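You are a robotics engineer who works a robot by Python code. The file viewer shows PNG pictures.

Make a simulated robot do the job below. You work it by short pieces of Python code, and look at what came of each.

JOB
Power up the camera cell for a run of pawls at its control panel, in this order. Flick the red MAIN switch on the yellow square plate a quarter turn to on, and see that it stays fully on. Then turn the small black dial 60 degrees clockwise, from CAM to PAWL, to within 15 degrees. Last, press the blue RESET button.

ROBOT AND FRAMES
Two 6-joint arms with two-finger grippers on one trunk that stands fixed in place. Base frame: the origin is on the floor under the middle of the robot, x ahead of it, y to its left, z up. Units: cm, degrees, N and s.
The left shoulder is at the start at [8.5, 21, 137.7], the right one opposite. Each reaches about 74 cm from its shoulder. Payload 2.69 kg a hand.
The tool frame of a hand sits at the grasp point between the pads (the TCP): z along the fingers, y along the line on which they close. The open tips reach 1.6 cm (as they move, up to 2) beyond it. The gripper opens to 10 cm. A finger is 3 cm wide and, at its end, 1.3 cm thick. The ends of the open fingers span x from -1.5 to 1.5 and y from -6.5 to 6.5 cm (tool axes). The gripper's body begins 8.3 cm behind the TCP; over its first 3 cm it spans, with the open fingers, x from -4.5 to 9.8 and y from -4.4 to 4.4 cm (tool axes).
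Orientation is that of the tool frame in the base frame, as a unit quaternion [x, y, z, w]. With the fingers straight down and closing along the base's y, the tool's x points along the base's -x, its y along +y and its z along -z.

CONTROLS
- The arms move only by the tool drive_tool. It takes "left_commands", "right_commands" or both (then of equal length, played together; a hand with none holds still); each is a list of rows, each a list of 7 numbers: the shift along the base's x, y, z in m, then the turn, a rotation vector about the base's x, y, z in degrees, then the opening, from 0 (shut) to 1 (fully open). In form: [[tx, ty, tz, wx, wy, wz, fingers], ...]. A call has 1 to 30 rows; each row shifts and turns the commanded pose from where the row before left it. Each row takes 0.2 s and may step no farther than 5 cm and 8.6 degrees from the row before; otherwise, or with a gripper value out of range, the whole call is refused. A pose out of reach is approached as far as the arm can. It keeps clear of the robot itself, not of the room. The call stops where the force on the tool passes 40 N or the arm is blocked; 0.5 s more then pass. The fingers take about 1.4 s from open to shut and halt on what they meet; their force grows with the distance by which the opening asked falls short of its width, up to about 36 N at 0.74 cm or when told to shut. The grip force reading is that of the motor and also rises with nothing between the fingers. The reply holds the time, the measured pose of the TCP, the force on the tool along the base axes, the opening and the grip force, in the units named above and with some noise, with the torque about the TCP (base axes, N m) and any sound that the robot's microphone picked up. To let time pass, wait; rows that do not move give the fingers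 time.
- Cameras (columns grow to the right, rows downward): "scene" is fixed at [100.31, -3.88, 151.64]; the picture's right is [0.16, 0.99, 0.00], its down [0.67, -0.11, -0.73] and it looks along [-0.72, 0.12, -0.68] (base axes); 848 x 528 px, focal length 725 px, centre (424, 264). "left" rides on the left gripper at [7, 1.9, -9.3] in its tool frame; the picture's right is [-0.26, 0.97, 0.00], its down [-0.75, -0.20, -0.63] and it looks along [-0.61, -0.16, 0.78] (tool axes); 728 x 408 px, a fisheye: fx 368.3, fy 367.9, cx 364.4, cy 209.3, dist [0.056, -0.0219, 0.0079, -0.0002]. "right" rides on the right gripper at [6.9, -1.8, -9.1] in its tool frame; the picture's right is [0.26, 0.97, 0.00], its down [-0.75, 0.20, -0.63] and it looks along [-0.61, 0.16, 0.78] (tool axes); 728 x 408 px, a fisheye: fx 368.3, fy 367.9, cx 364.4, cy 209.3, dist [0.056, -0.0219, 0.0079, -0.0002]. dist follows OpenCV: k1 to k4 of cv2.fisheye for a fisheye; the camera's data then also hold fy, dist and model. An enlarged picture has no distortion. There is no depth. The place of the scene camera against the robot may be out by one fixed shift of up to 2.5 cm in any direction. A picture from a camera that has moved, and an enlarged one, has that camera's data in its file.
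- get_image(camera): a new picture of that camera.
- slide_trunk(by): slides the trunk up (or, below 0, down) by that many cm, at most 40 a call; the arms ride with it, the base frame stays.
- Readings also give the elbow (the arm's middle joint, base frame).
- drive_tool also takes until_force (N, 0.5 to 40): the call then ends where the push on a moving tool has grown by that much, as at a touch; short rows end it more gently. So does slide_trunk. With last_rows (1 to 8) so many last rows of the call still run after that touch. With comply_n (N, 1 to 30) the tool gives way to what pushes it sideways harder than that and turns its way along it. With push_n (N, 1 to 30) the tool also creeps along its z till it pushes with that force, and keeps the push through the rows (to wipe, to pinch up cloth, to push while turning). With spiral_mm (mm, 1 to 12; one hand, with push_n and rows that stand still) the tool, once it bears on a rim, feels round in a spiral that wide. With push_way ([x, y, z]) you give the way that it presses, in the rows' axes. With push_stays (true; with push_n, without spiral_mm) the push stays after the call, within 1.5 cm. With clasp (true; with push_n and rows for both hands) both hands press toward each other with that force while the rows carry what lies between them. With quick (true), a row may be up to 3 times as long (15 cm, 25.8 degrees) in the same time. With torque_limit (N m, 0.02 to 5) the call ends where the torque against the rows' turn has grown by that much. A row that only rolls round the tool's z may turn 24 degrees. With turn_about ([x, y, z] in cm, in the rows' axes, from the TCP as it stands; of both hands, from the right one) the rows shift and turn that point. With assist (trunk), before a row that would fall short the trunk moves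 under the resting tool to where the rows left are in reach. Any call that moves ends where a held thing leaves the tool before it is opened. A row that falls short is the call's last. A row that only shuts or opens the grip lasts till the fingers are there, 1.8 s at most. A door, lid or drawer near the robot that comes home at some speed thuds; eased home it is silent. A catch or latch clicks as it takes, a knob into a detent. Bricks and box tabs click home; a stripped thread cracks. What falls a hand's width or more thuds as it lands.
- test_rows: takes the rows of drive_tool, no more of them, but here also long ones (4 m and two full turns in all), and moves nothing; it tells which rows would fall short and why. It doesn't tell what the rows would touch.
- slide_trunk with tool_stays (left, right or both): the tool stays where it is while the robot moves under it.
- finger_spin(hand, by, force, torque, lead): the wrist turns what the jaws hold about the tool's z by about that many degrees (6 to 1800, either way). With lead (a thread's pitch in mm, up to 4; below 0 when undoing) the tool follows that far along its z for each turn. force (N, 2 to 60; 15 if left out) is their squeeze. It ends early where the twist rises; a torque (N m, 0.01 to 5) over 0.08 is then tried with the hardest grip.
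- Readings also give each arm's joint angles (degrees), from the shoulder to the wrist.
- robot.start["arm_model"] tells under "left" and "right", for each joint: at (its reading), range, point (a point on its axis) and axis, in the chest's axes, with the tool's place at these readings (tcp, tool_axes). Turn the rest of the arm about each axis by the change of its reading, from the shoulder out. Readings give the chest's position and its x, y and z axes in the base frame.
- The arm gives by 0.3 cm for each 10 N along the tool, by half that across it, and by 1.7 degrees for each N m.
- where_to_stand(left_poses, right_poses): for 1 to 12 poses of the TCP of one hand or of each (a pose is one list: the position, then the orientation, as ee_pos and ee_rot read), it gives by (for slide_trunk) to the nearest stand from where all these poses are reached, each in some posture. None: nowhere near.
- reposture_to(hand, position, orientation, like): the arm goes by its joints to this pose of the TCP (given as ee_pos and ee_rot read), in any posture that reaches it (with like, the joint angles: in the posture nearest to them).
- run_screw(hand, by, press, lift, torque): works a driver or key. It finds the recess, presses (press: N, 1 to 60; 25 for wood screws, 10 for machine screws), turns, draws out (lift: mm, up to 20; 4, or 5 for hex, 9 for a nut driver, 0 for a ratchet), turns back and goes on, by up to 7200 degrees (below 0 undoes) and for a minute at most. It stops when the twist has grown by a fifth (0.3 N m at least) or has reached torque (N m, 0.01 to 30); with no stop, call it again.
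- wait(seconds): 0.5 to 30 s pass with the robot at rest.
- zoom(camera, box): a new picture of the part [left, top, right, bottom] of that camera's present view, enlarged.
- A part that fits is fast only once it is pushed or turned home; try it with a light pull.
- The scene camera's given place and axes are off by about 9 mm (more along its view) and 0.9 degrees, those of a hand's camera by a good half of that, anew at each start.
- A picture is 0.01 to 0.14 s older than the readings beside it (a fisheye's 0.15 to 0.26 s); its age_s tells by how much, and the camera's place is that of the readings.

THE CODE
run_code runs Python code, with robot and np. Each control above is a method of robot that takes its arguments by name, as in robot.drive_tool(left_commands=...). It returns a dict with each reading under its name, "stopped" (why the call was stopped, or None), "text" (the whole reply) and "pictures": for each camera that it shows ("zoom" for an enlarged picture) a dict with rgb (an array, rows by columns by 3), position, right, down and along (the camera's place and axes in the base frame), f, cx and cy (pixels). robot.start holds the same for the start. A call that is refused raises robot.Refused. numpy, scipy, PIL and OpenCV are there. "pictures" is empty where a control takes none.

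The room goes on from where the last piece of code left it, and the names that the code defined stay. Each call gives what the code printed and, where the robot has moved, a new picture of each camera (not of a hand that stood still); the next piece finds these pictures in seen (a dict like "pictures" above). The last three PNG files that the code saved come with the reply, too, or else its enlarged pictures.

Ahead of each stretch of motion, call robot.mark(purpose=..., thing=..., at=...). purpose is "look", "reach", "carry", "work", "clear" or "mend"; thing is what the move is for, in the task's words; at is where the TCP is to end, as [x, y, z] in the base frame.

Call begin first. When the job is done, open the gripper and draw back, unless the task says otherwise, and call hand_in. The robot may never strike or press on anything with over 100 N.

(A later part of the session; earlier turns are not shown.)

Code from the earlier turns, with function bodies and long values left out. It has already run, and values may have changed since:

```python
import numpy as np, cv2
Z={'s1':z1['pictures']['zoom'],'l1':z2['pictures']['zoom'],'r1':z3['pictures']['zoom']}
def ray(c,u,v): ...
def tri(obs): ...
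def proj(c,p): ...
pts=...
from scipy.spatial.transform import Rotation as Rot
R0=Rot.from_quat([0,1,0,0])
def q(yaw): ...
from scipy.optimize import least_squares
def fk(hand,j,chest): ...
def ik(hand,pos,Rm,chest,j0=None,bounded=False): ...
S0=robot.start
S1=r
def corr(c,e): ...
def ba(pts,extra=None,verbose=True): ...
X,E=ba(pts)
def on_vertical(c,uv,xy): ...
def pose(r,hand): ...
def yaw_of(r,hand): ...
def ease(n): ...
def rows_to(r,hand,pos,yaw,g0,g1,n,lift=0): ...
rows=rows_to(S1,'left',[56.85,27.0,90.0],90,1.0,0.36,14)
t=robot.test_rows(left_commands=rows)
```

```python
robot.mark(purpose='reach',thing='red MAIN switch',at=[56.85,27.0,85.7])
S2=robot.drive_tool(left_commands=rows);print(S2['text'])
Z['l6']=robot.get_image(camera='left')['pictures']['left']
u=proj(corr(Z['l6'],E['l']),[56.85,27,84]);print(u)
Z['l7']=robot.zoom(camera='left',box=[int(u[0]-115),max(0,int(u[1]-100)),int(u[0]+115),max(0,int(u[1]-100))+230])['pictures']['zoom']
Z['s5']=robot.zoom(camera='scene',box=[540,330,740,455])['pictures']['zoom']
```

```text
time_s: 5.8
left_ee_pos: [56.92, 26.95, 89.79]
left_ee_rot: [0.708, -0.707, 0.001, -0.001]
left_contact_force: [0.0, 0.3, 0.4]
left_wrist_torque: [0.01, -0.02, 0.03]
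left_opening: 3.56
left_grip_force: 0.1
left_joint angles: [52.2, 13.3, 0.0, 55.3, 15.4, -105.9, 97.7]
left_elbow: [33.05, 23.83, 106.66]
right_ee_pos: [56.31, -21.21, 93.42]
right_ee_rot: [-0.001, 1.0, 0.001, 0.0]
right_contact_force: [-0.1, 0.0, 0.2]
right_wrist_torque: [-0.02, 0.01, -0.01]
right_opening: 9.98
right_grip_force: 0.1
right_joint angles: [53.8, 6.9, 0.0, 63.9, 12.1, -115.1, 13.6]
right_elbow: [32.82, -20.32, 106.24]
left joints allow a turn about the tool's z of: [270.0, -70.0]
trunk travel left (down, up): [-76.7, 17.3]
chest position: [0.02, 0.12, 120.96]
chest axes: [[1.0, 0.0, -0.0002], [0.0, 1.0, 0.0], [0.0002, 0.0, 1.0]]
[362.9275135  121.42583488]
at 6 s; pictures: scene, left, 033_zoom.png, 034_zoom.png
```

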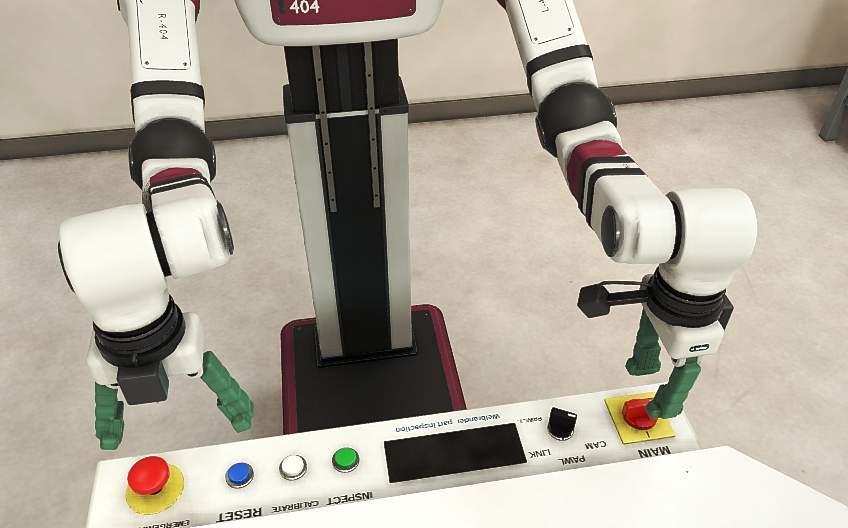

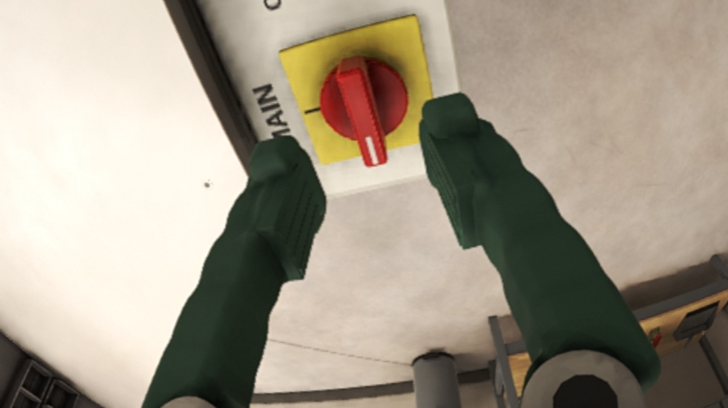

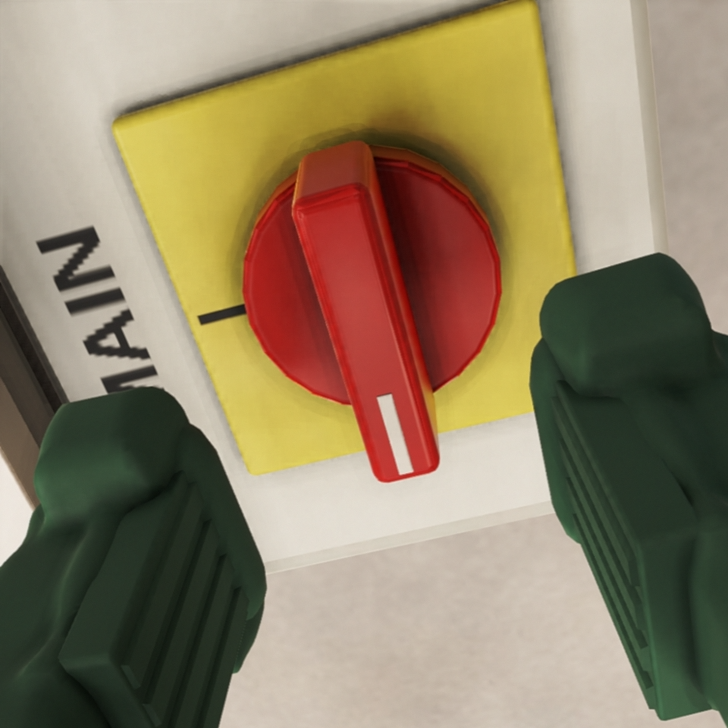

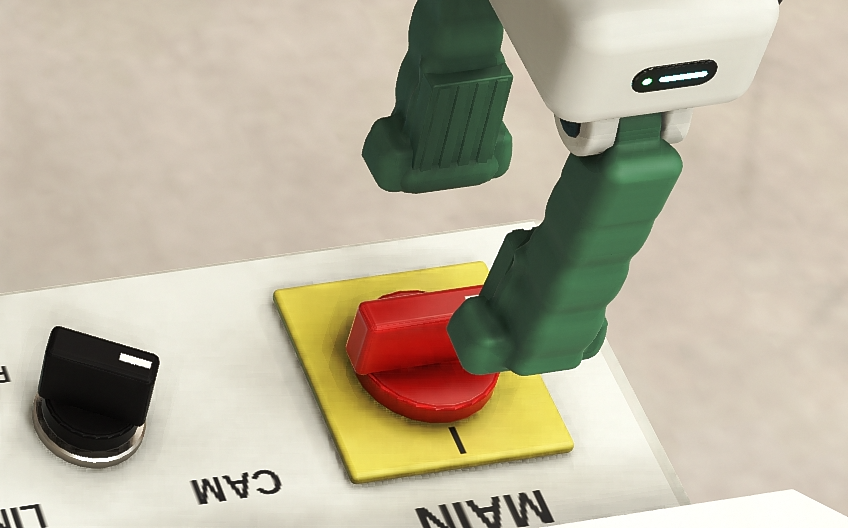

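```python
pts['plate far-right']['l7']=(113,123)
pts['plate far-left']['l7']=(251,475)
pts['plate near-right']['l7']=(535,-2)
pts['main mark']['l7']=(396,436)
pts['I end']['l7']=(199,321)
pts['mh a']['l7']=(367,186)
pts['mh d']['l7']=(296,203)
pts['mh b']['l7']=(438,469)
pts['mh c']['l7']=(379,482)
pts['screw']['l6']=(207.5,184.5)
X,E=ba(pts)
print('plate ctr',np.mean([X[n] for n in X if n.startswith('plate')],0),'handle',np.mean([X[n] for n in X if n.startswith('mh')],0),'dial',np.mean([X[n] for n in X if n.startswith('dh')],0))
# finger tip check
Cs=corr(Z['s5'],E['s']);Cl=corr(Z['l7'],E['l'])
p0,Ra=pose(S2,'left')
for nm,a,b in (('near finger nub',(372,178),(558,281)),('far finger nub outer',(465,372),(62,404))):
    p,r=tri([(Cs,*a),(Cl,*b)]);print(nm,p.round(2),r,Ra.inv().apply(p-p0).round(2))
```

```text
s [-0.31  0.62  1.39 -0.47 -0.34  0.23]
l [-0.06  0.01  1.1  -0.13 -0.15  0.21]
r [-0.22  0.42 -1.04  0.82  0.73  0.  ]
plate near-right  [54.04 23.65 82.65] [0.04 0.05 0.26] [0.01, 0.03, 0.04, 0.01, 0.02]
plate near-left   [54.05 29.59 82.67] [0.06 0.08 0.28] [0.0, 0.01, 0.01, 0.01]
plate far-right   [59.99 23.64 82.62] [0.06 0.05 0.26] [0.01, 0.04, 0.02, 0.03, 0.01]
plate far-left    [60.   29.55 82.73] [0.07 0.08 0.27] [0.05, 0.04, 0.03, 0.01]
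main mark         [57.03 27.89 85.48] [0.05 0.07 0.26] [0.01, 0.0, 0.07, 0.02, 0.02]
dial mark         [57.42 18.29 85.48] [0.06 0.06 0.24] [0.03, 0.02, 0.03, 0.01]
I mark            [59.42 26.62 82.82] [0.08 0.09 0.27] [0.01, 0.02, 0.02]
screw             [65.25 28.1  84.36] [0.09 0.07 0.24] [0.06, 0.02, 0.05, 0.02, 0.04]
disp far-left     [60.4  12.84 82.56] [0.07 0.08 0.24] [0.01, 0.02, 0.03, 0.03]
disp near-left    [55.43 12.9  82.56] [0.07 0.07 0.25] [0.03, 0.02, 0.0, 0.01]
blue              [ 56.91 -17.01  83.16] [0.14 0.15 0.27] [0.03, 0.06, 0.02, 0.05]
white             [ 56.89 -11.47  83.11] [0.12 0.13 0.25] [0.04, 0.06, 0.0, 0.04]
green             [56.9  -5.96 83.15] [0.11 0.12 0.25] [0.01, 0.06, 0.03, 0.05]
disp near-right   [55.36 -1.69 82.52] [0.1  0.11 0.24] [0.02, 0.08, 0.01, 0.05]
I end             [59.79 26.61 82.85] [0.06 0.06 0.26] [0.02, 0.03, 0.04, 0.0, 0.03]
disp far-right    [60.32 -1.69 82.47] [0.11 0.14 0.26] [0.06, 0.11, 0.08]
screw2            [ 65.15 -28.05  84.41] [0.2  0.21 0.31] [0.02, 0.01]
mh a              [56.56 24.57 85.36] [0.05 0.05 0.28] [0.07, 0.04, 0.01, 0.03]
mh b              [56.6  28.67 85.31] [0.05 0.08 0.27] [0.03, 0.04, 0.04, 0.02]
mh c              [57.43 28.61 85.44] [0.06 0.08 0.27] [0.01, 0.02, 0.01, 0.02]
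mh d              [57.4  24.58 85.4 ] [0.06 0.05 0.27] [0.06, 0.03, 0.03, 0.05]
dh a              [55.94 16.65 85.34] [0.07 0.07 0.27] [0.06, 0.02, 0.01]
dh b              [57.23 19.01 85.41] [0.07 0.06 0.27] [0.0, 0.01, 0.0]
dh c              [57.96 18.6  85.53] [0.07 0.06 0.27] [0.01, 0.02, 0.02]
dh d              [56.66 16.26 85.44] [0.07 0.07 0.26] [0.01, 0.02, 0.01]
plate ctr [57.02085133 26.6089388  82.66700561] handle [56.99869295 26.60805924 85.3753464 ] dial [56.94706988 17.63150238 85.42816535]
near finger nub [54.68 25.15 87.99] [0.02, 0.02] [1.8  2.25 1.79]
far finger nub outer [60.37 25.4  87.48] [0.03, 0.03] [ 1.56 -3.44  2.32]
at 6 s; pictures: none, as the robot has not moved
```

```python
robot.mark(purpose='reach',thing='red MAIN switch',at=[57.0,26.6,85.9])
rows=rows_to(S2,'left',[57.01,26.61,85.9],90,0.36,0.22,8)
S3=robot.drive_tool(left_commands=rows,until_force=6);print(S3['text'])
if not S3['stopped']:
    S4=robot.drive_tool(left_commands=[[0,0,0,0,0,0,0.0]]);print(S4['text'])
    robot.zoom(camera='left',box=[250,60,510,320])
    robot.zoom(camera='scene',box=[560,350,720,450])
```

```text
time_s: 8.4
left_ee_pos: [56.85, 26.64, 86.0]
left_ee_rot: [0.708, -0.707, 0.0, -0.001]
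left_contact_force: [0.5, 0.4, 2.5]
left_wrist_torque: [0.02, -0.02, -0.01]
left_opening: 2.18
left_grip_force: 0.3
left_joint angles: [51.7, 11.7, 0.0, 47.5, 13.9, -97.8, 96.4]
left_elbow: [32.56, 23.17, 105.99]
right_ee_pos: [56.28, -21.23, 93.42]
right_ee_rot: [-0.001, 1.0, 0.001, 0.0]
right_contact_force: [0.2, 0.0, 0.4]
right_wrist_torque: [-0.03, 0.01, 0.02]
right_opening: 9.98
right_grip_force: 0.0
right_joint angles: [53.8, 6.9, 0.0, 63.9, 12.1, -115.1, 13.6]
right_elbow: [32.82, -20.32, 106.24]
left joints allow a turn about the tool's z of: [260.0, -70.0]
trunk travel left (down, up): [-76.7, 17.3]
chest position: [-0.02, 0.11, 120.96]
chest axes: [[1.0, 0.0, 0.0002], [0.0, 1.0, 0.0001], [-0.0002, -0.0001, 1.0]]
time_s: 9.7
left_ee_pos: [56.91, 26.61, 85.88]
left_ee_rot: [0.708, -0.707, 0.0, -0.001]
left_contact_force: [3.0, 0.3, 0.0]
left_mean force: [1.39, 0.26, 0.95]
left_wrist_torque: [0.01, -0.01, -0.01]
left_opening: 0.99
left_grip_force: 36.2
left_joint angles: [51.7, 11.7, 0.0, 47.3, 13.9, -97.6, 96.4]
left_elbow: [32.56, 23.17, 105.99]
right_ee_pos: [56.36, -21.21, 93.39]
right_ee_rot: [-0.001, 1.0, 0.001, 0.0]
right_contact_force: [-0.2, 0.8, 0.2]
right_mean force: [-0.2, 0.1, -0.13]
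right_wrist_torque: [0.01, 0.01, 0.03]
right_opening: 9.98
right_grip_force: 0.2
right_joint angles: [53.8, 6.9, 0.0, 63.9, 12.1, -115.1, 13.6]
right_elbow: [32.82, -20.32, 106.24]
left joints allow a turn about the tool's z of: [260.0, -70.0]
trunk travel left (down, up): [-76.7, 17.3]
chest position: [0.06, 0.04, 120.96]
chest axes: [[1.0, -0.0002, -0.0007], [0.0002, 1.0, -0.0001], [0.0007, 0.0001, 1.0]]
at 10 s; pictures: scene, left, 038_zoom.png, 039_zoom.png
```

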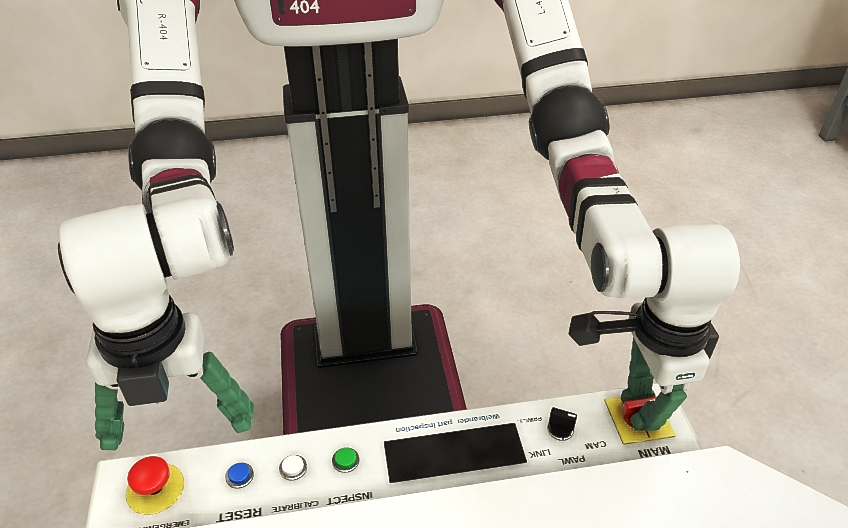

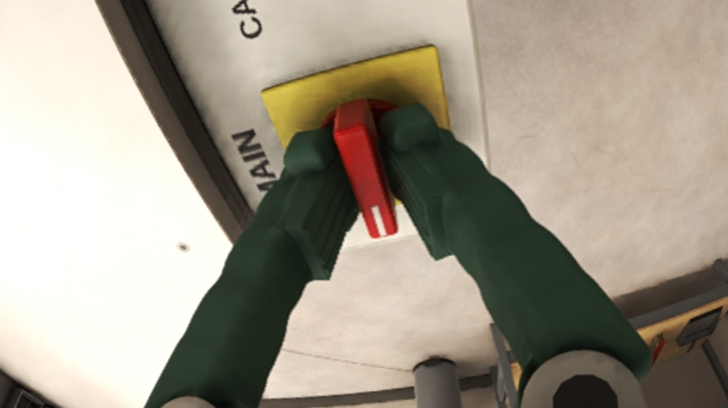

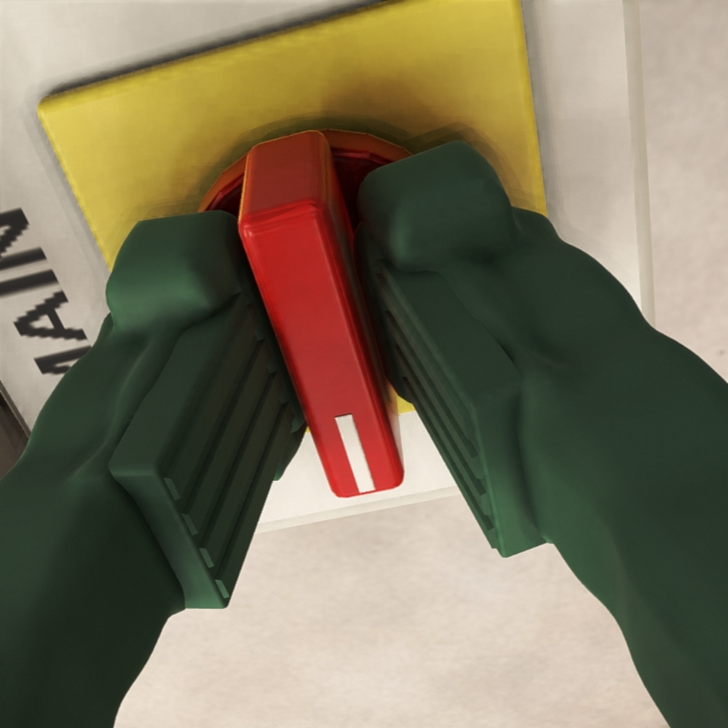

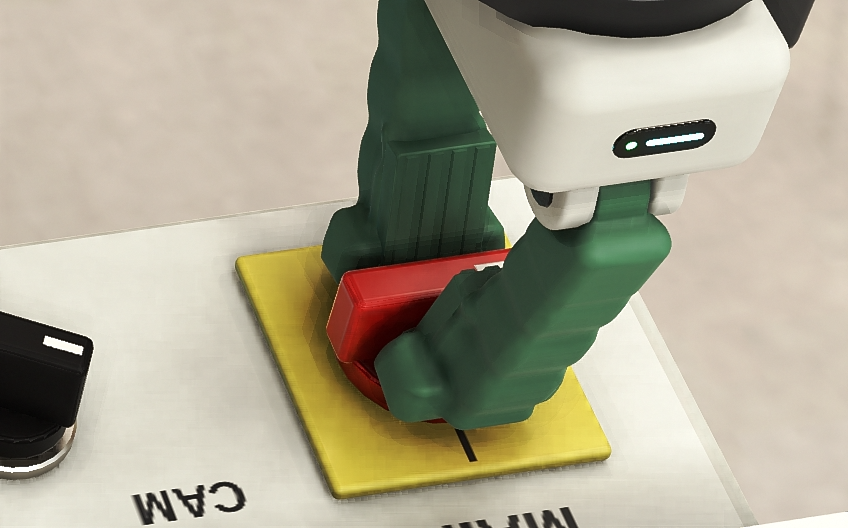

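```python
robot.mark(purpose='work',thing='red MAIN switch',at=[57.0,26.6,85.9])
s=ease(13)
rows=[[0,0,0,0,0,float(-90*(s[i+1]-s[i])),0.0] for i in range(13)]
print(np.abs(np.array(rows)).max(0))
S5=robot.drive_tool(left_commands=rows,torque_limit=1.5);print(S5['text']);print(yaw_of(S5,'left'))
robot.zoom(camera='left',box=[250,20,530,300])
robot.zoom(camera='scene',box=[560,350,720,450])
```

```text
[0.         0.         0.         0.         0.         8.64360492
 0.        ]
time_s: 12.6
left_ee_pos: [57.06, 26.5, 85.9]
left_ee_rot: [0.001, 1.0, -0.001, 0.0]
left_contact_force: [4.0, -2.4, 0.9]
left_wrist_torque: [0.06, -0.01, 0.09]
left_opening: 0.99
left_grip_force: 35.6
left_joint angles: [52.1, 11.6, 0.0, 46.6, 14.0, -97.2, 6.2]
left_elbow: [32.64, 23.13, 106.14]
right_ee_pos: [56.38, -21.29, 93.27]
right_ee_rot: [-0.001, 1.0, 0.001, -0.001]
right_contact_force: [-0.4, 0.4, -0.2]
right_wrist_torque: [0.01, 0.0, -0.03]
right_opening: 9.98
right_grip_force: 0.1
right_joint angles: [53.8, 6.9, 0.0, 63.8, 12.1, -115.1, 13.6]
right_elbow: [32.82, -20.32, 106.24]
left joints allow a turn about the tool's z of: [170.0, -160.0]
trunk travel left (down, up): [-76.7, 17.3]
chest position: [0.18, -0.03, 120.92]
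chest axes: [[1.0, -0.0002, -0.0012], [0.0002, 1.0, 0.0006], [0.0012, -0.0006, 1.0]]
heard: click
[-0.11459148  0.         -0.11459148]
at 13 s; pictures: scene, left, 042_zoom.png, 043_zoom.png
```

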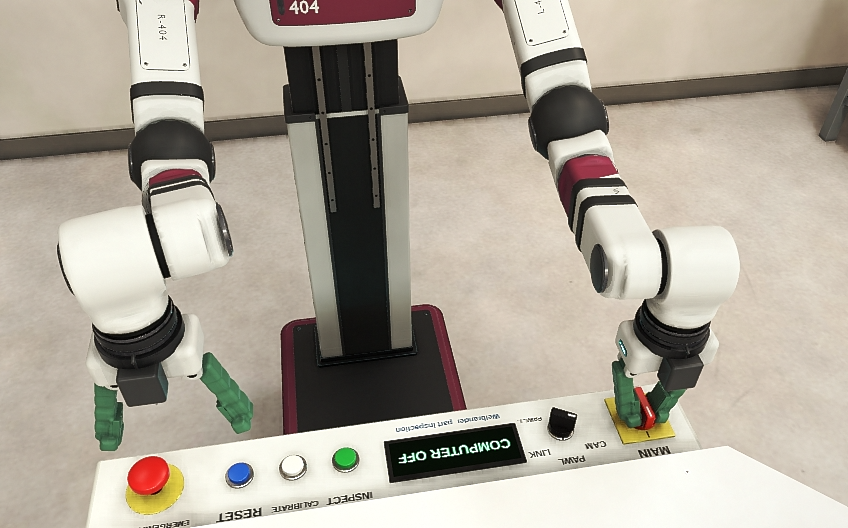

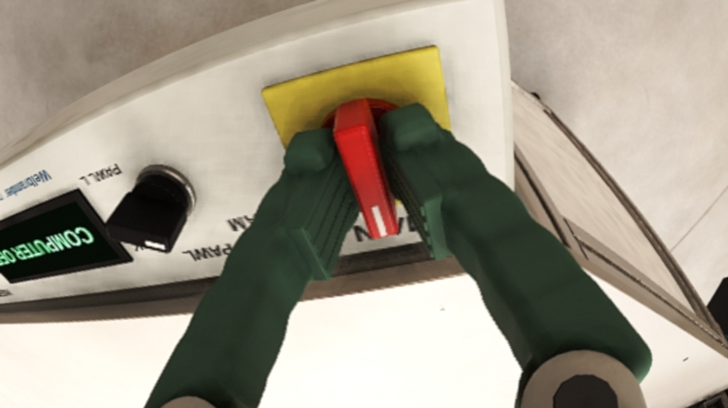

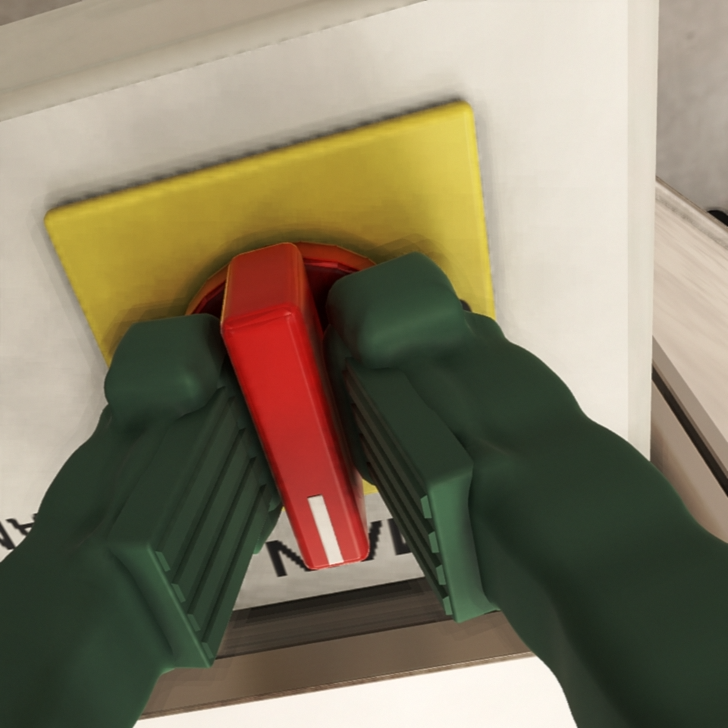

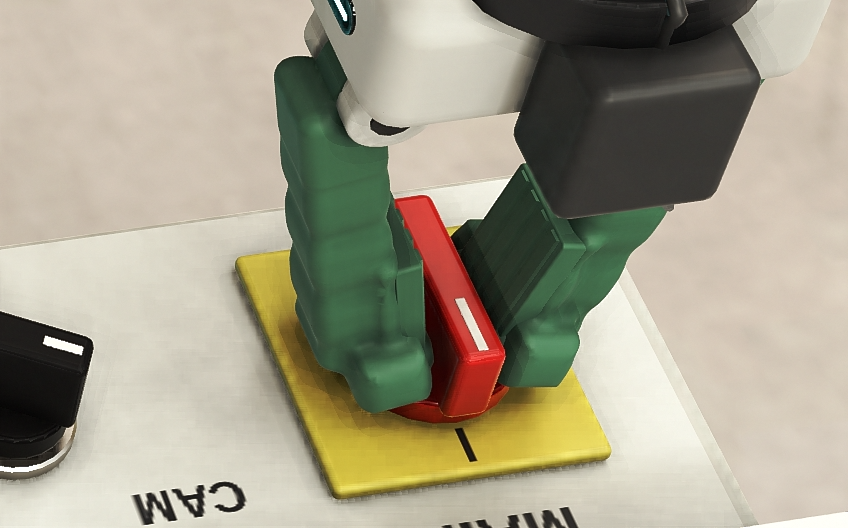

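```python
robot.mark(purpose='clear',thing='red MAIN switch',at=[57.0,26.6,88.3])
r=robot.drive_tool(left_commands=[[0,0,0,0,0,0,0.26]]);print(r['left_opening'],r['left_ee_pos'],r['left_contact_force'],r['stopped'])
def path_rows(r,hand,wps):
    # wps: list of (pos,yaw,grip), one per row
    p,Ra=pose(r,hand);rows=[]
    for pos,yaw,g in wps:
        Rb=Rot.from_quat(q(yaw));rv=np.degrees((Rb*Ra.inv()).as_rotvec())
        rows.append([*map(float,(np.array(pos)-p)/100),*map(float,rv),float(g)]);p=np.array(pos,float);Ra=Rb
    return rows
robot.mark(purpose='reach',thing='small black dial',at=[56.97,17.63,85.9])
A=np.array([57.0,26.6]);B=np.array([56.97,17.63])
wps=[([*A,86.5],0,.26),([*A,87.5],0,.26),([*A,88.5],0,.26)]
s=ease(10);zs=[89.2,89.6,89.8,89.9,89.9,89.8,89.6,89.3,88.9,88.5]
for i in range(10): wps.append(([*(A+(B-A)*s[i+1]),zs[i]],60.5*s[i+1],.26))
rows=path_rows(r,'left',wps);print(np.abs(np.array(rows)).max(0))
S6=robot.drive_tool(left_commands=rows);print(S6['text']);print(yaw_of(S6,'left'))
Z['l8']=robot.zoom(camera='left',box=[250,20,490,260])['pictures']['zoom']
Z['s6']=robot.zoom(camera='scene',box=[510,370,690,482])['pictures']['zoom']
```

```text
2.59 [57.04, 26.62, 86.14] [-0.9, -0.3, 2.0] None
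[4.00000000e-04 1.11228000e-02 1.00000000e-02 1.14591368e-01
 0.00000000e+00 7.50200000e+00 2.60000000e-01]
time_s: 17.2
left_ee_pos: [57.01, 17.77, 88.31]
left_ee_rot: [-0.505, 0.863, 0.004, 0.0]
left_contact_force: [-0.1, 0.2, 0.1]
left_wrist_torque: [0.0, -0.05, -0.02]
left_opening: 2.59
left_grip_force: 0.2
left_joint angles: [54.7, 1.6, 0.0, 50.9, 7.7, -103.0, 75.2]
left_elbow: [32.9, 17.68, 106.58]
right_ee_pos: [56.39, -21.11, 93.43]
right_ee_rot: [-0.001, 1.0, 0.001, 0.0]
right_contact_force: [0.4, 0.7, 0.0]
right_wrist_torque: [0.01, 0.0, 0.0]
right_opening: 9.98
right_grip_force: 0.0
right_joint angles: [53.8, 6.9, 0.0, 63.9, 12.1, -115.1, 13.6]
right_elbow: [32.82, -20.32, 106.24]
left joints allow a turn about the tool's z of: [240.0, -90.0]
trunk travel left (down, up): [-76.8, 17.2]
chest position: [0.14, 0.12, 120.99]
chest axes: [[1.0, 0.0, -0.0003], [0.0, 1.0, 0.0], [0.0003, 0.0, 1.0]]
[ 0.48054872  0.         60.66927542]
at 17 s; pictures: scene, left, 047_zoom.png, 048_zoom.png
```

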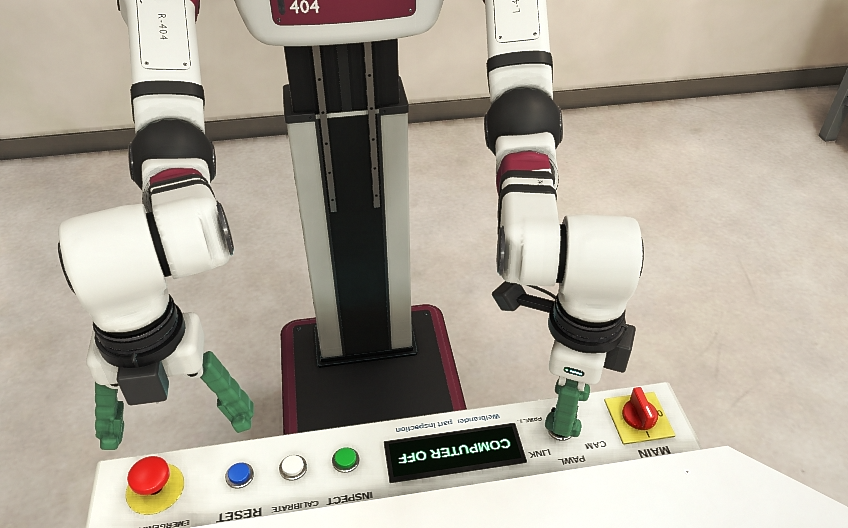

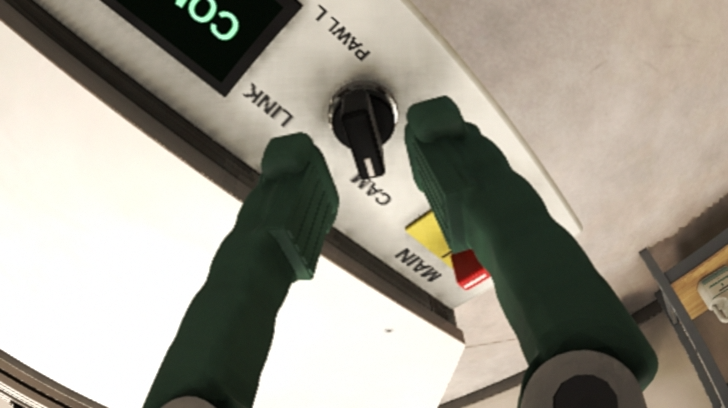

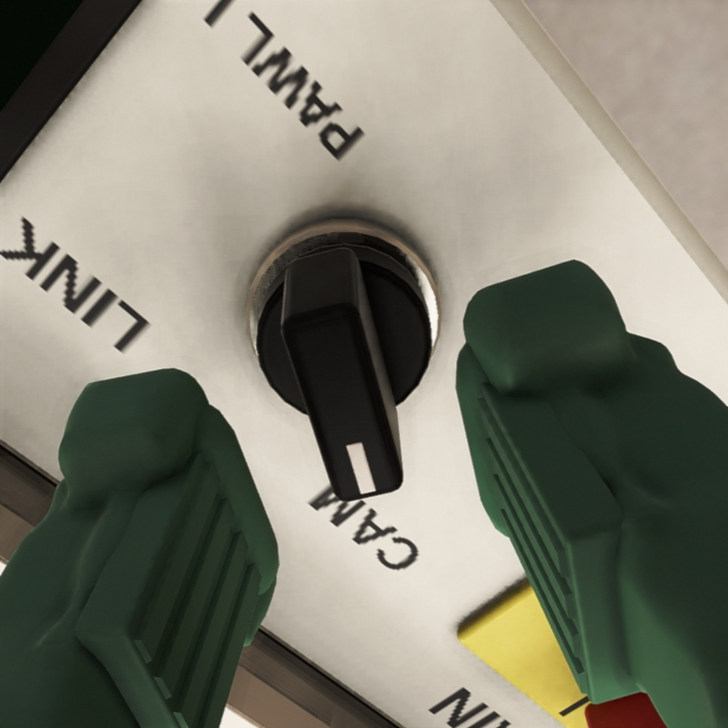

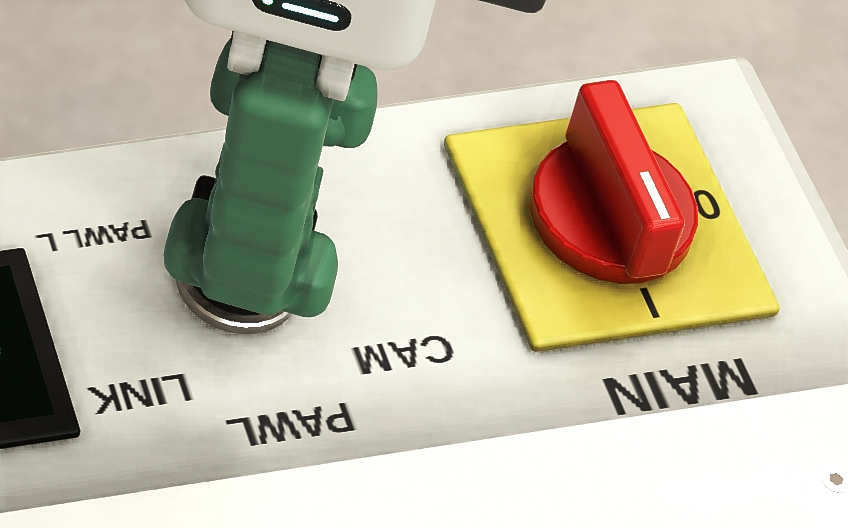

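```python
def on_z(c,uv,z):
    o,d=ray(c,*uv);return o+d*(z-o[2])/d[2]
Cs=corr(Z['s6'],E['s'])
a=on_z(Cs,(599,83),85.45);b=on_z(Cs,(665,220),85.45);print('MAIN heading',np.degrees(np.arctan2(*(b-a)[1::-1])),(a+b)/2)
Cl=corr(Z['l8'],E['l'])
cs=[on_z(Cl,uv,85.43) for uv in ((285,323),(354,307),(401,489),(338,500))];print(np.round(cs,2),np.mean(cs,0))
d=(cs[2]+cs[3]-cs[0]-cs[1]);print('dial heading',np.degrees(np.arctan2(d[1],d[0])))
c=np.mean(cs,0);assert np.linalg.norm(c[:2]-B)<0.3
rows=rows_to(S6,'left',[56.98,17.64,85.95],60.3,0.26,0.2,6)
S7=robot.drive_tool(left_commands=rows,until_force=6);print(S7['stopped'],S7['left_ee_pos'],S7['left_contact_force'])
if not S7['stopped']:
    S8=robot.drive_tool(left_commands=[[0,0,0,0,0,0,0.0]]);print(S8['text']);print(yaw_of(S8,'left'))
    robot.zoom(camera='left',box=[250,60,510,320])
```

```text
MAIN heading 0.61173568147358 [57.00841203 26.58179195 85.45      ]
[[56.66 16.31 85.43]
 [55.92 16.76 85.43]
 [57.3  19.1  85.43]
 [58.04 18.62 85.43]] [56.97960095 17.69682911 85.43      ]
dial heading 59.30555515583898
None [56.93, 17.57, 86.05] [-1.0, -0.9, -0.4]
time_s: 20.5
left_ee_pos: [57.05, 17.42, 86.03]
left_ee_rot: [-0.502, 0.865, 0.001, -0.002]
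left_contact_force: [2.7, -0.1, 0.1]
left_mean force: [1.26, -0.02, -0.04]
left_wrist_torque: [-0.01, 0.01, -0.01]
left_opening: 1.01
left_grip_force: 35.5
left_joint angles: [54.1, 1.1, 0.0, 46.7, 7.5, -98.0, 74.4]
left_elbow: [32.4, 17.46, 105.98]
right_ee_pos: [56.39, -21.2, 93.38]
right_ee_rot: [-0.001, 1.0, 0.001, 0.0]
right_contact_force: [0.9, -0.1, -0.5]
right_mean force: [-0.11, 0.27, 0.02]
right_wrist_torque: [-0.05, 0.02, -0.01]
right_opening: 9.98
right_grip_force: 0.1
right_joint angles: [53.8, 6.9, 0.0, 63.9, 12.1, -115.1, 13.6]
right_elbow: [32.82, -20.32, 106.24]
left joints allow a turn about the tool's z of: [240.0, -90.0]
trunk travel left (down, up): [-76.8, 17.2]
chest position: [0.04, -0.07, 121.04]
chest axes: [[1.0, -0.0004, -0.0009], [0.0004, 1.0, 0.0001], [0.0009, -0.0001, 1.0]]
[ 0.12003406  0.24006811 60.25709622]
at 21 s; pictures: scene, left, 052_zoom.png
```

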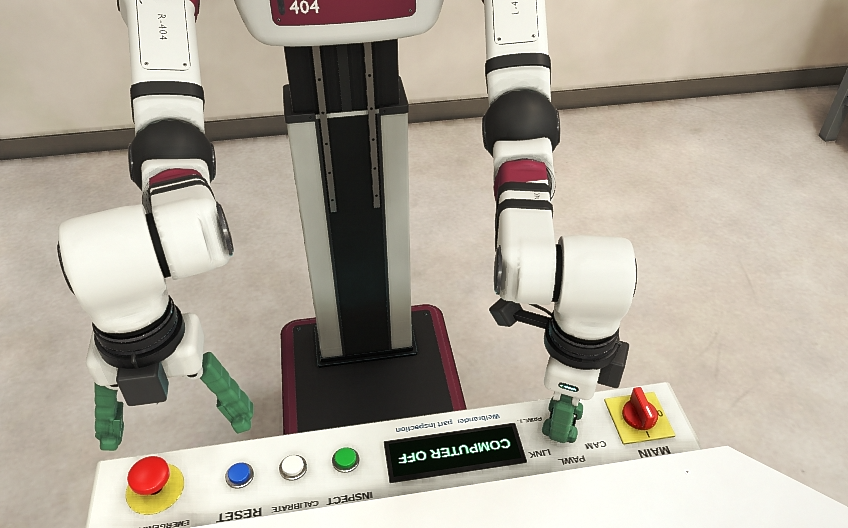

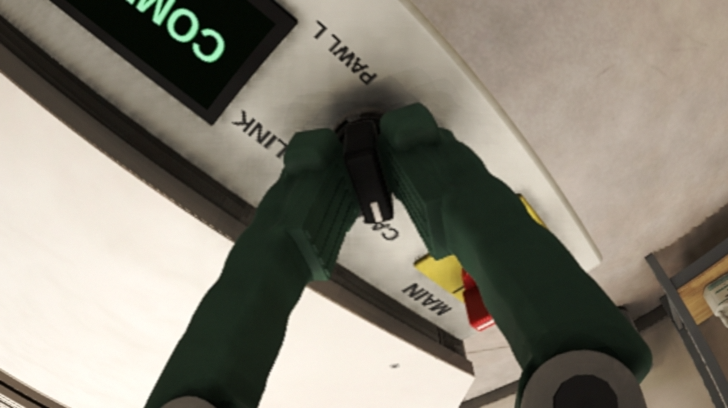

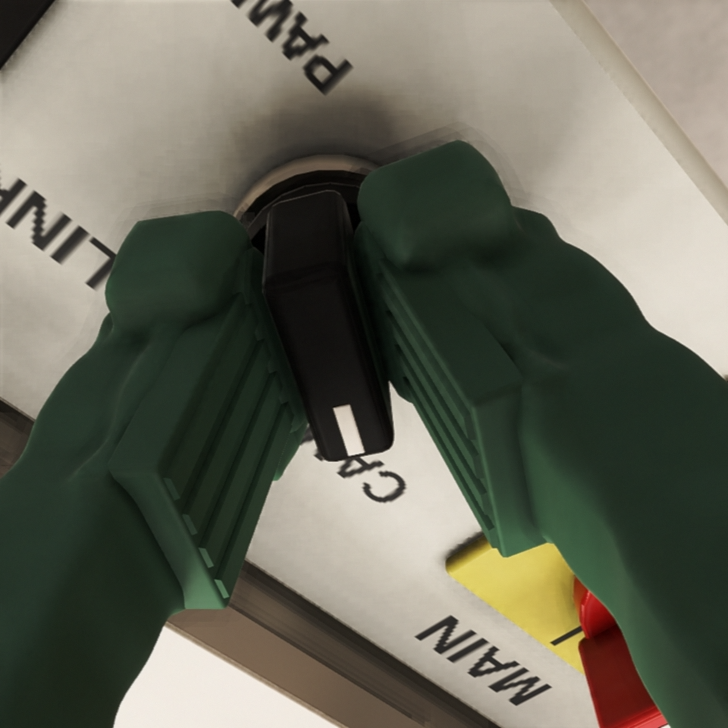

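```python
robot.mark(purpose='work',thing='small black dial',at=[57.0,17.6,86.0])
s=ease(10)
rows=[[0,0,0,0,0,float(-60.2*(s[i+1]-s[i])),0.0] for i in range(10)]
S9=robot.drive_tool(left_commands=rows,torque_limit=0.8);print(S9['text']);print(yaw_of(S9,'left'))
robot.zoom(camera='left',box=[250,40,530,320])
robot.zoom(camera='scene',box=[510,370,690,482])
```

```text
time_s: 22.9
left_ee_pos: [57.06, 17.4, 86.02]
left_ee_rot: [0.002, 1.0, 0.0, -0.001]
left_contact_force: [4.2, -0.9, 2.6]
left_wrist_torque: [0.0, 0.05, 0.02]
left_opening: 1.01
left_grip_force: 36.0
left_joint angles: [54.1, 1.0, 0.0, 46.7, 7.4, -98.0, 14.1]
left_elbow: [32.4, 17.46, 105.98]
right_ee_pos: [56.4, -21.2, 93.38]
right_ee_rot: [-0.001, 1.0, 0.001, 0.0]
right_contact_force: [-0.3, -0.1, -0.3]
right_wrist_torque: [0.02, 0.02, -0.03]
right_opening: 9.98
right_grip_force: 0.1
right_joint angles: [53.8, 6.9, 0.0, 63.9, 12.1, -115.1, 13.6]
right_elbow: [32.82, -20.32, 106.24]
left joints allow a turn about the tool's z of: [180.0, -150.0]
trunk travel left (down, up): [-76.8, 17.2]
chest position: [0.04, -0.09, 121.04]
chest axes: [[1.0, 0.0, -0.0009], [0.0, 1.0, 0.0003], [0.0009, -0.0003, 1.0]]
heard: click
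[ 0.          0.11459137 -0.22918274]
at 23 s; pictures: scene, left, 055_zoom.png, 056_zoom.png
```

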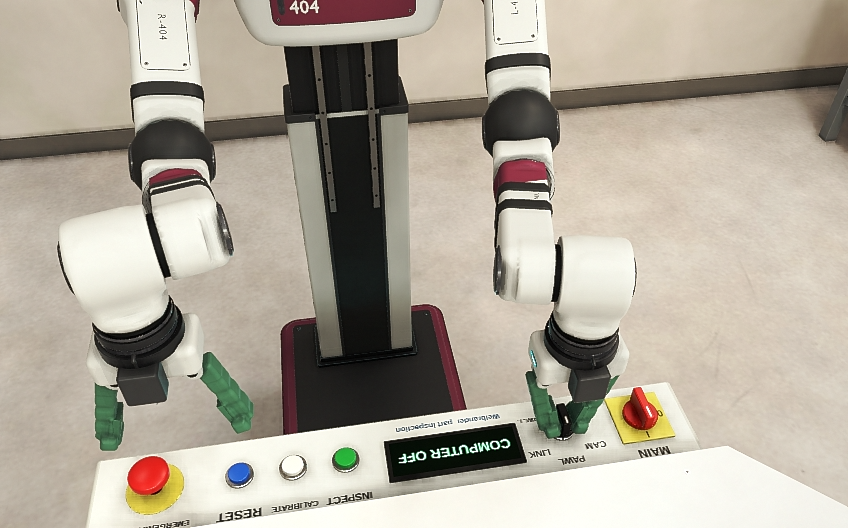

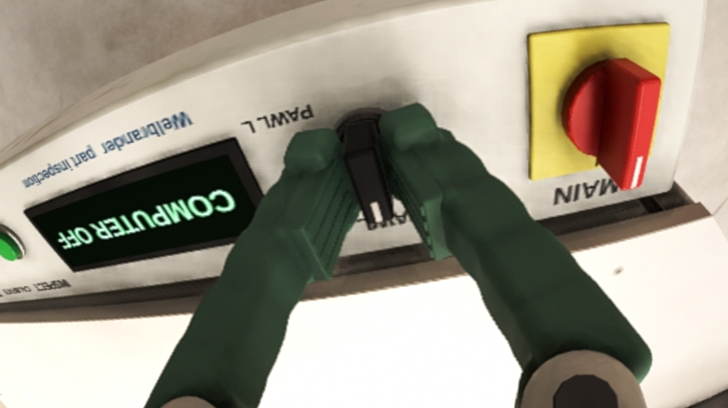

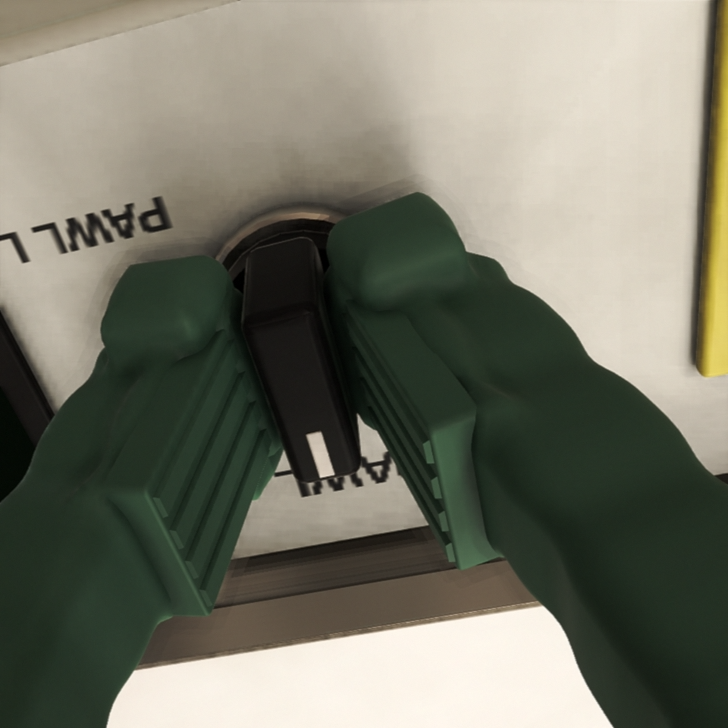

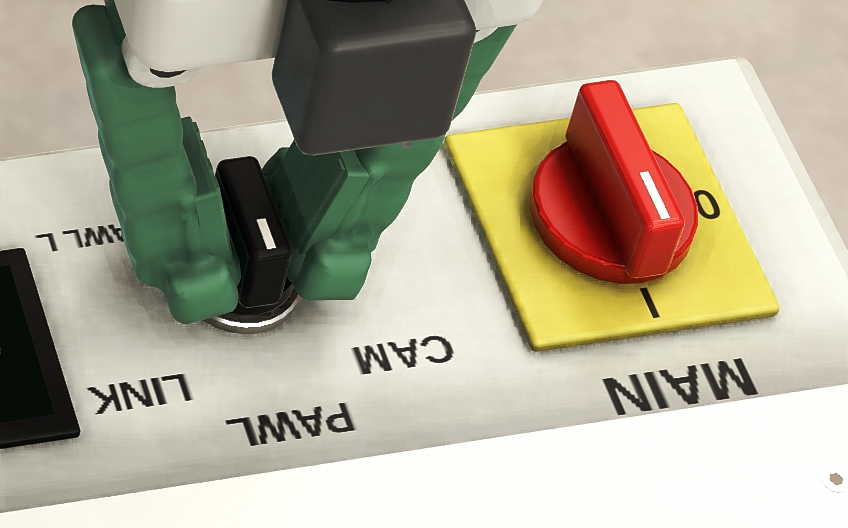

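```python
robot.mark(purpose='clear',thing='small black dial',at=[57.0,17.5,93.0])
r=robot.drive_tool(left_commands=[[0,0,0,0,0,0,0.26]]);print(r['left_opening'],r['left_ee_pos'],r['left_contact_force'],r['stopped'])
n=11;s=ease(n)
pl=np.array(r['left_ee_pos']);pr=np.array(r['right_ee_pos']);T=np.array([56.95,-17.0,87.0])
wl=[];wr=[]
for i in range(n):
    z=pl[2]+(93.0-pl[2])*s[i+1]
    wl.append(([pl[0],pl[1],z],0,0.26 if z<88.3 else min(1.0,0.26+(z-88.3)/4.0*0.74)))
    sx=min(1,s[i+1]*1.25);sz=s[i+1]**1.5
    wr.append(([*(pr[:2]+(T[:2]-pr[:2])*sx),pr[2]+(T[2]-pr[2])*sz],0,0.0))
rl=path_rows(r,'left',wl);rr=path_rows(r,'right',wr)
t=robot.test_rows(left_commands=rl,right_commands=rr);print(t['text'])
robot.mark(purpose='reach',thing='blue RESET button',at=list(map(float,T)))
S10=robot.drive_tool(left_commands=rl,right_commands=rr);print(S10['text'])
Z['r6']=robot.zoom(camera='right',box=[250,20,510,280])['pictures']['zoom']
Z['s7']=robot.zoom(camera='scene',box=[150,390,330,502])['pictures']['zoom']
Z['s8']=robot.zoom(camera='scene',box=[510,370,690,482])['pictures']['zoom']
```

```text
2.62 [56.91, 17.58, 86.02] [0.7, -0.5, -0.2] None
every row is in reach
time_s: 27.1
left_ee_pos: [56.96, 17.54, 92.88]
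left_ee_rot: [-0.003, 1.0, 0.0, 0.001]
left_contact_force: [0.4, 1.0, -0.5]
left_wrist_torque: [0.02, 0.01, 0.01]
left_opening: 9.95
left_grip_force: 0.0
left_joint angles: [56.2, 2.5, 0.0, 59.2, 9.3, -112.2, 16.3]
left_elbow: [32.91, 18.3, 106.79]
right_ee_pos: [56.97, -16.8, 86.9]
right_ee_rot: [-0.001, 1.0, 0.0, 0.001]
right_contact_force: [-1.1, -0.6, -0.6]
right_wrist_torque: [0.03, -0.01, -0.01]
right_opening: 0.0
right_grip_force: 30.7
right_joint angles: [54.3, 0.4, 0.0, 48.6, 6.9, -99.8, 14.9]
right_elbow: [32.44, -17.0, 106.02]
left joints allow a turn about the tool's z of: [180.0, -150.0]
right joints allow a turn about the tool's z of: [150.0, -180.0]
trunk travel left (down, up): [-76.8, 17.2]
chest position: [0.09, -0.02, 120.9]
chest axes: [[1.0, 0.0, -0.0002], [0.0, 1.0, -0.0002], [0.0002, 0.0002, 1.0]]
at 27 s; pictures: scene, right, left, 061_zoom.png, 062_zoom.png, 063_zoom.png
```

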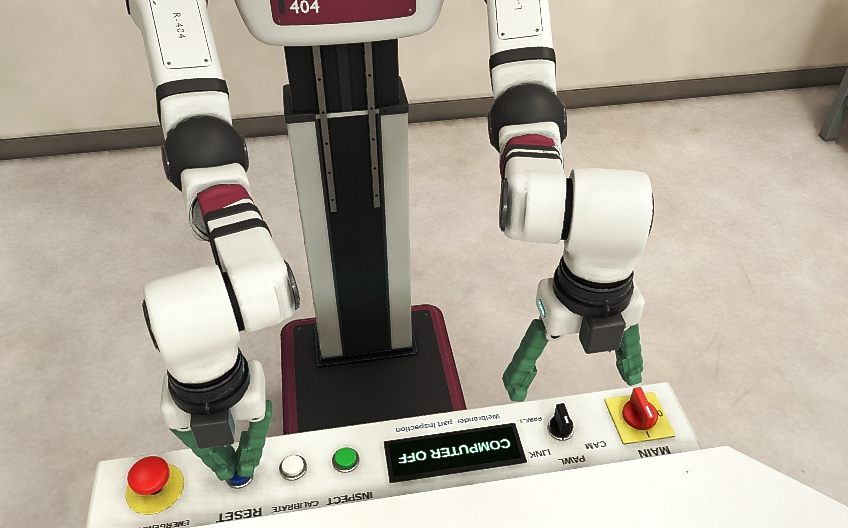

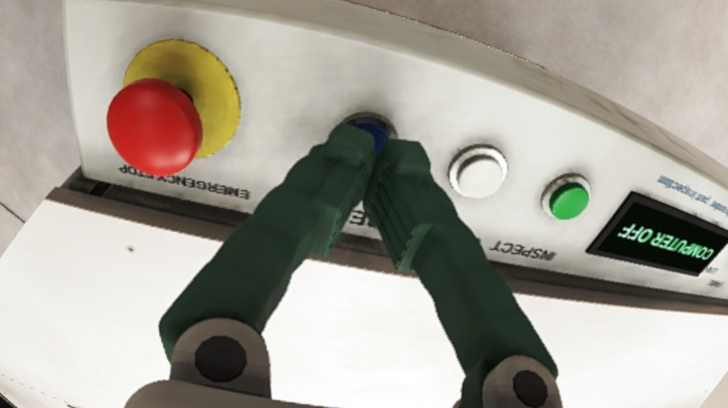

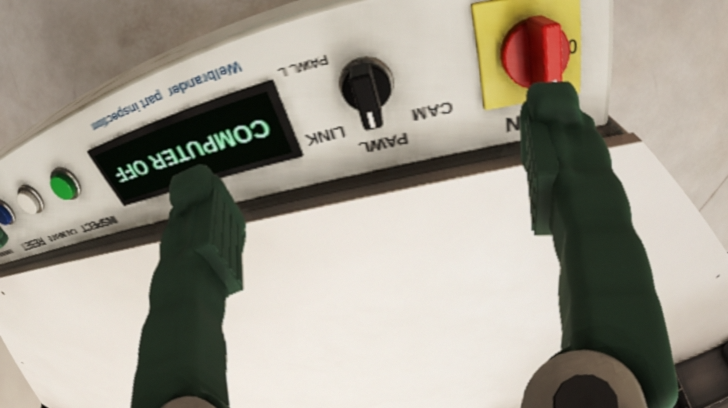

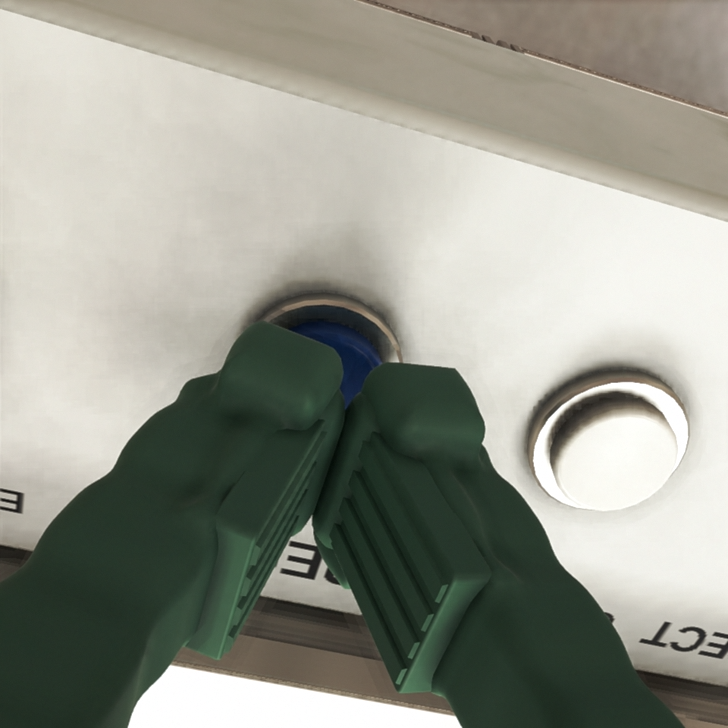

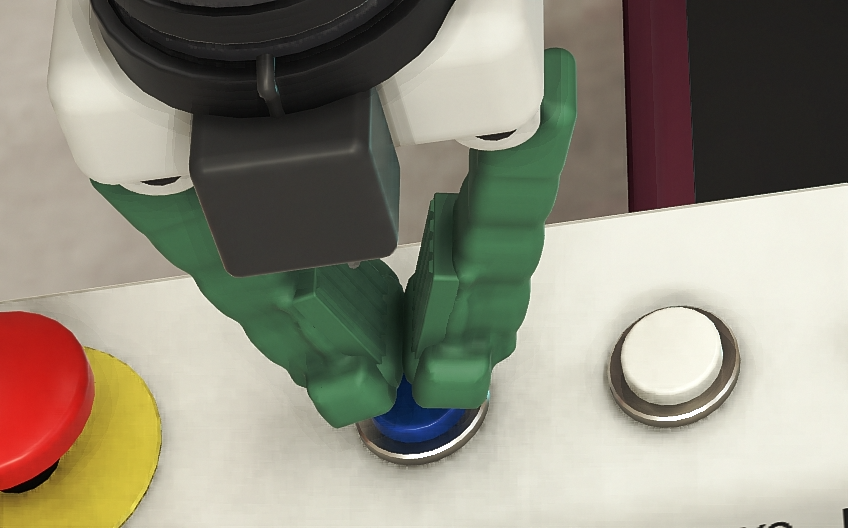

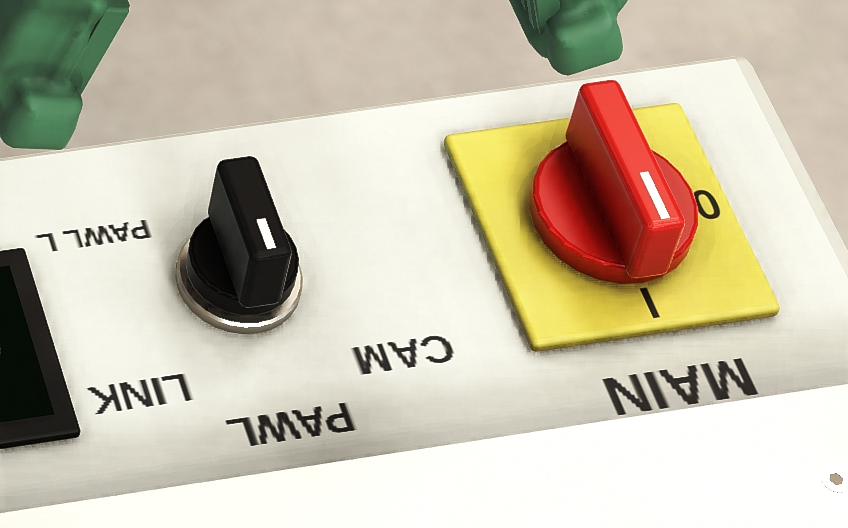

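```python
Cs=corr(Z['s8'],E['s'])
a=on_z(Cs,(237,158),85.45);b=on_z(Cs,(271,256),85.45);print('dial heading',np.degrees(np.arctan2(*(b-a)[1::-1])),(a+b)/2)
pts['white']['r6']=(616,455);pts['white']['s7']=(671,348)
Z['r7']=seen['right']
pts['screw2']['r7']=(130,248.5)
pts['green']['r7']=(569.5,201)
X2,E2=ba(pts,verbose=False)
for n in ('blue','white','green'):print(n,X2[n].round(2))
print(E2)
p0,Ra=pose(S10,'right')
for nm,pt in (('tip',[0,0,2.0]),('front nub mid',[-1.5,0,1.8]),('rear nub mid',[1.5,0,1.8])):
    w=p0+Ra.apply(pt);print(nm,w.round(2),proj(corr(Z['s7'],E2['s']),w).round(),proj(corr(Z['r6'],E2['r']),w).round())
print('blue in r6',proj(corr(Z['r6'],E2['r']),X2['blue']),'s7',proj(corr(Z['s7'],E2['s']),X2['blue']))
```

```text
dial heading -0.8372276089310422 [57.05496202 17.57344204 85.45      ]
blue [ 56.86 -17.01  83.2 ]
white [ 56.87 -11.47  83.22]
green [56.89 -5.98 83.19]
{'s': array([-0.32454821,  0.58446497,  1.36416208, -0.45788376, -0.32602237,
        0.24706925]), 'l': array([-0.05380349,  0.0503867 ,  1.04617762, -0.13651009, -0.18340773,
        0.24457905]), 'r': array([-0.20757115,  0.28195959, -1.06232924,  0.63817783,  0.74853465,
        0.06030029])}
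tip [ 56.97 -16.8   84.9 ] [415. 347.] [331. 439.]
front nub mid [ 58.47 -16.8   85.1 ] [411. 403.] [306. 521.]
rear nub mid [ 55.47 -16.8   85.1 ] [414. 283.] [359. 361.]
blue in r6 [319.08940391 376.99457079] s7 [419.24318899 385.59469736]
at 27 s; pictures: none, as the robot has not moved
```

```python
robot.mark(purpose='work',thing='blue RESET button',at=[56.9,-16.9,84.7])
rows=[[-0.0002,-0.0002,-0.004,0,0,0,0]]*3+[[0,0,-0.0015,0,0,0,0]]*12
back=[[0,0,0,0,0,0,0],[0,0,0.005,0,0,0,0],[0,0,0.008,0,0,0,0],[0,0,0.008,0,0,0,0]]
S11=robot.drive_tool(right_commands=rows+back,until_force=13,last_rows=4);print(S11['text'])
robot.zoom(camera='scene',box=[180,380,560,528])
```

```text
time_s: 31.3
left_ee_pos: [56.97, 17.5, 92.92]
left_ee_rot: [-0.003, 1.0, 0.0, 0.001]
left_contact_force: [-0.3, -0.5, -0.9]
left_wrist_torque: [0.0, 0.01, 0.0]
left_opening: 9.95
left_grip_force: 0.1
left_joint angles: [56.2, 2.5, 0.0, 59.1, 9.3, -112.3, 16.3]
left_elbow: [32.91, 18.3, 106.79]
right_ee_pos: [56.86, -17.14, 87.14]
right_ee_rot: [0.0, 1.0, -0.001, 0.001]
right_contact_force: [-0.1, -0.6, -0.1]
right_wrist_torque: [0.01, -0.01, 0.02]
right_opening: 0.0
right_grip_force: 30.9
right_joint angles: [53.8, 0.6, 0.0, 50.1, 7.0, -100.8, 14.8]
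right_elbow: [32.55, -17.31, 105.92]
right joints allow a turn about the tool's z of: [150.0, -180.0]
a touch in row 13; it went on from row 16
trunk travel left (down, up): [-76.8, 17.2]
chest position: [0.08, -0.04, 120.89]
chest axes: [[1.0, 0.0, -0.0002], [0.0, 1.0, 0.0], [0.0002, 0.0, 1.0]]
heard: click, click
at 31 s; pictures: scene, 066_zoom.png
```

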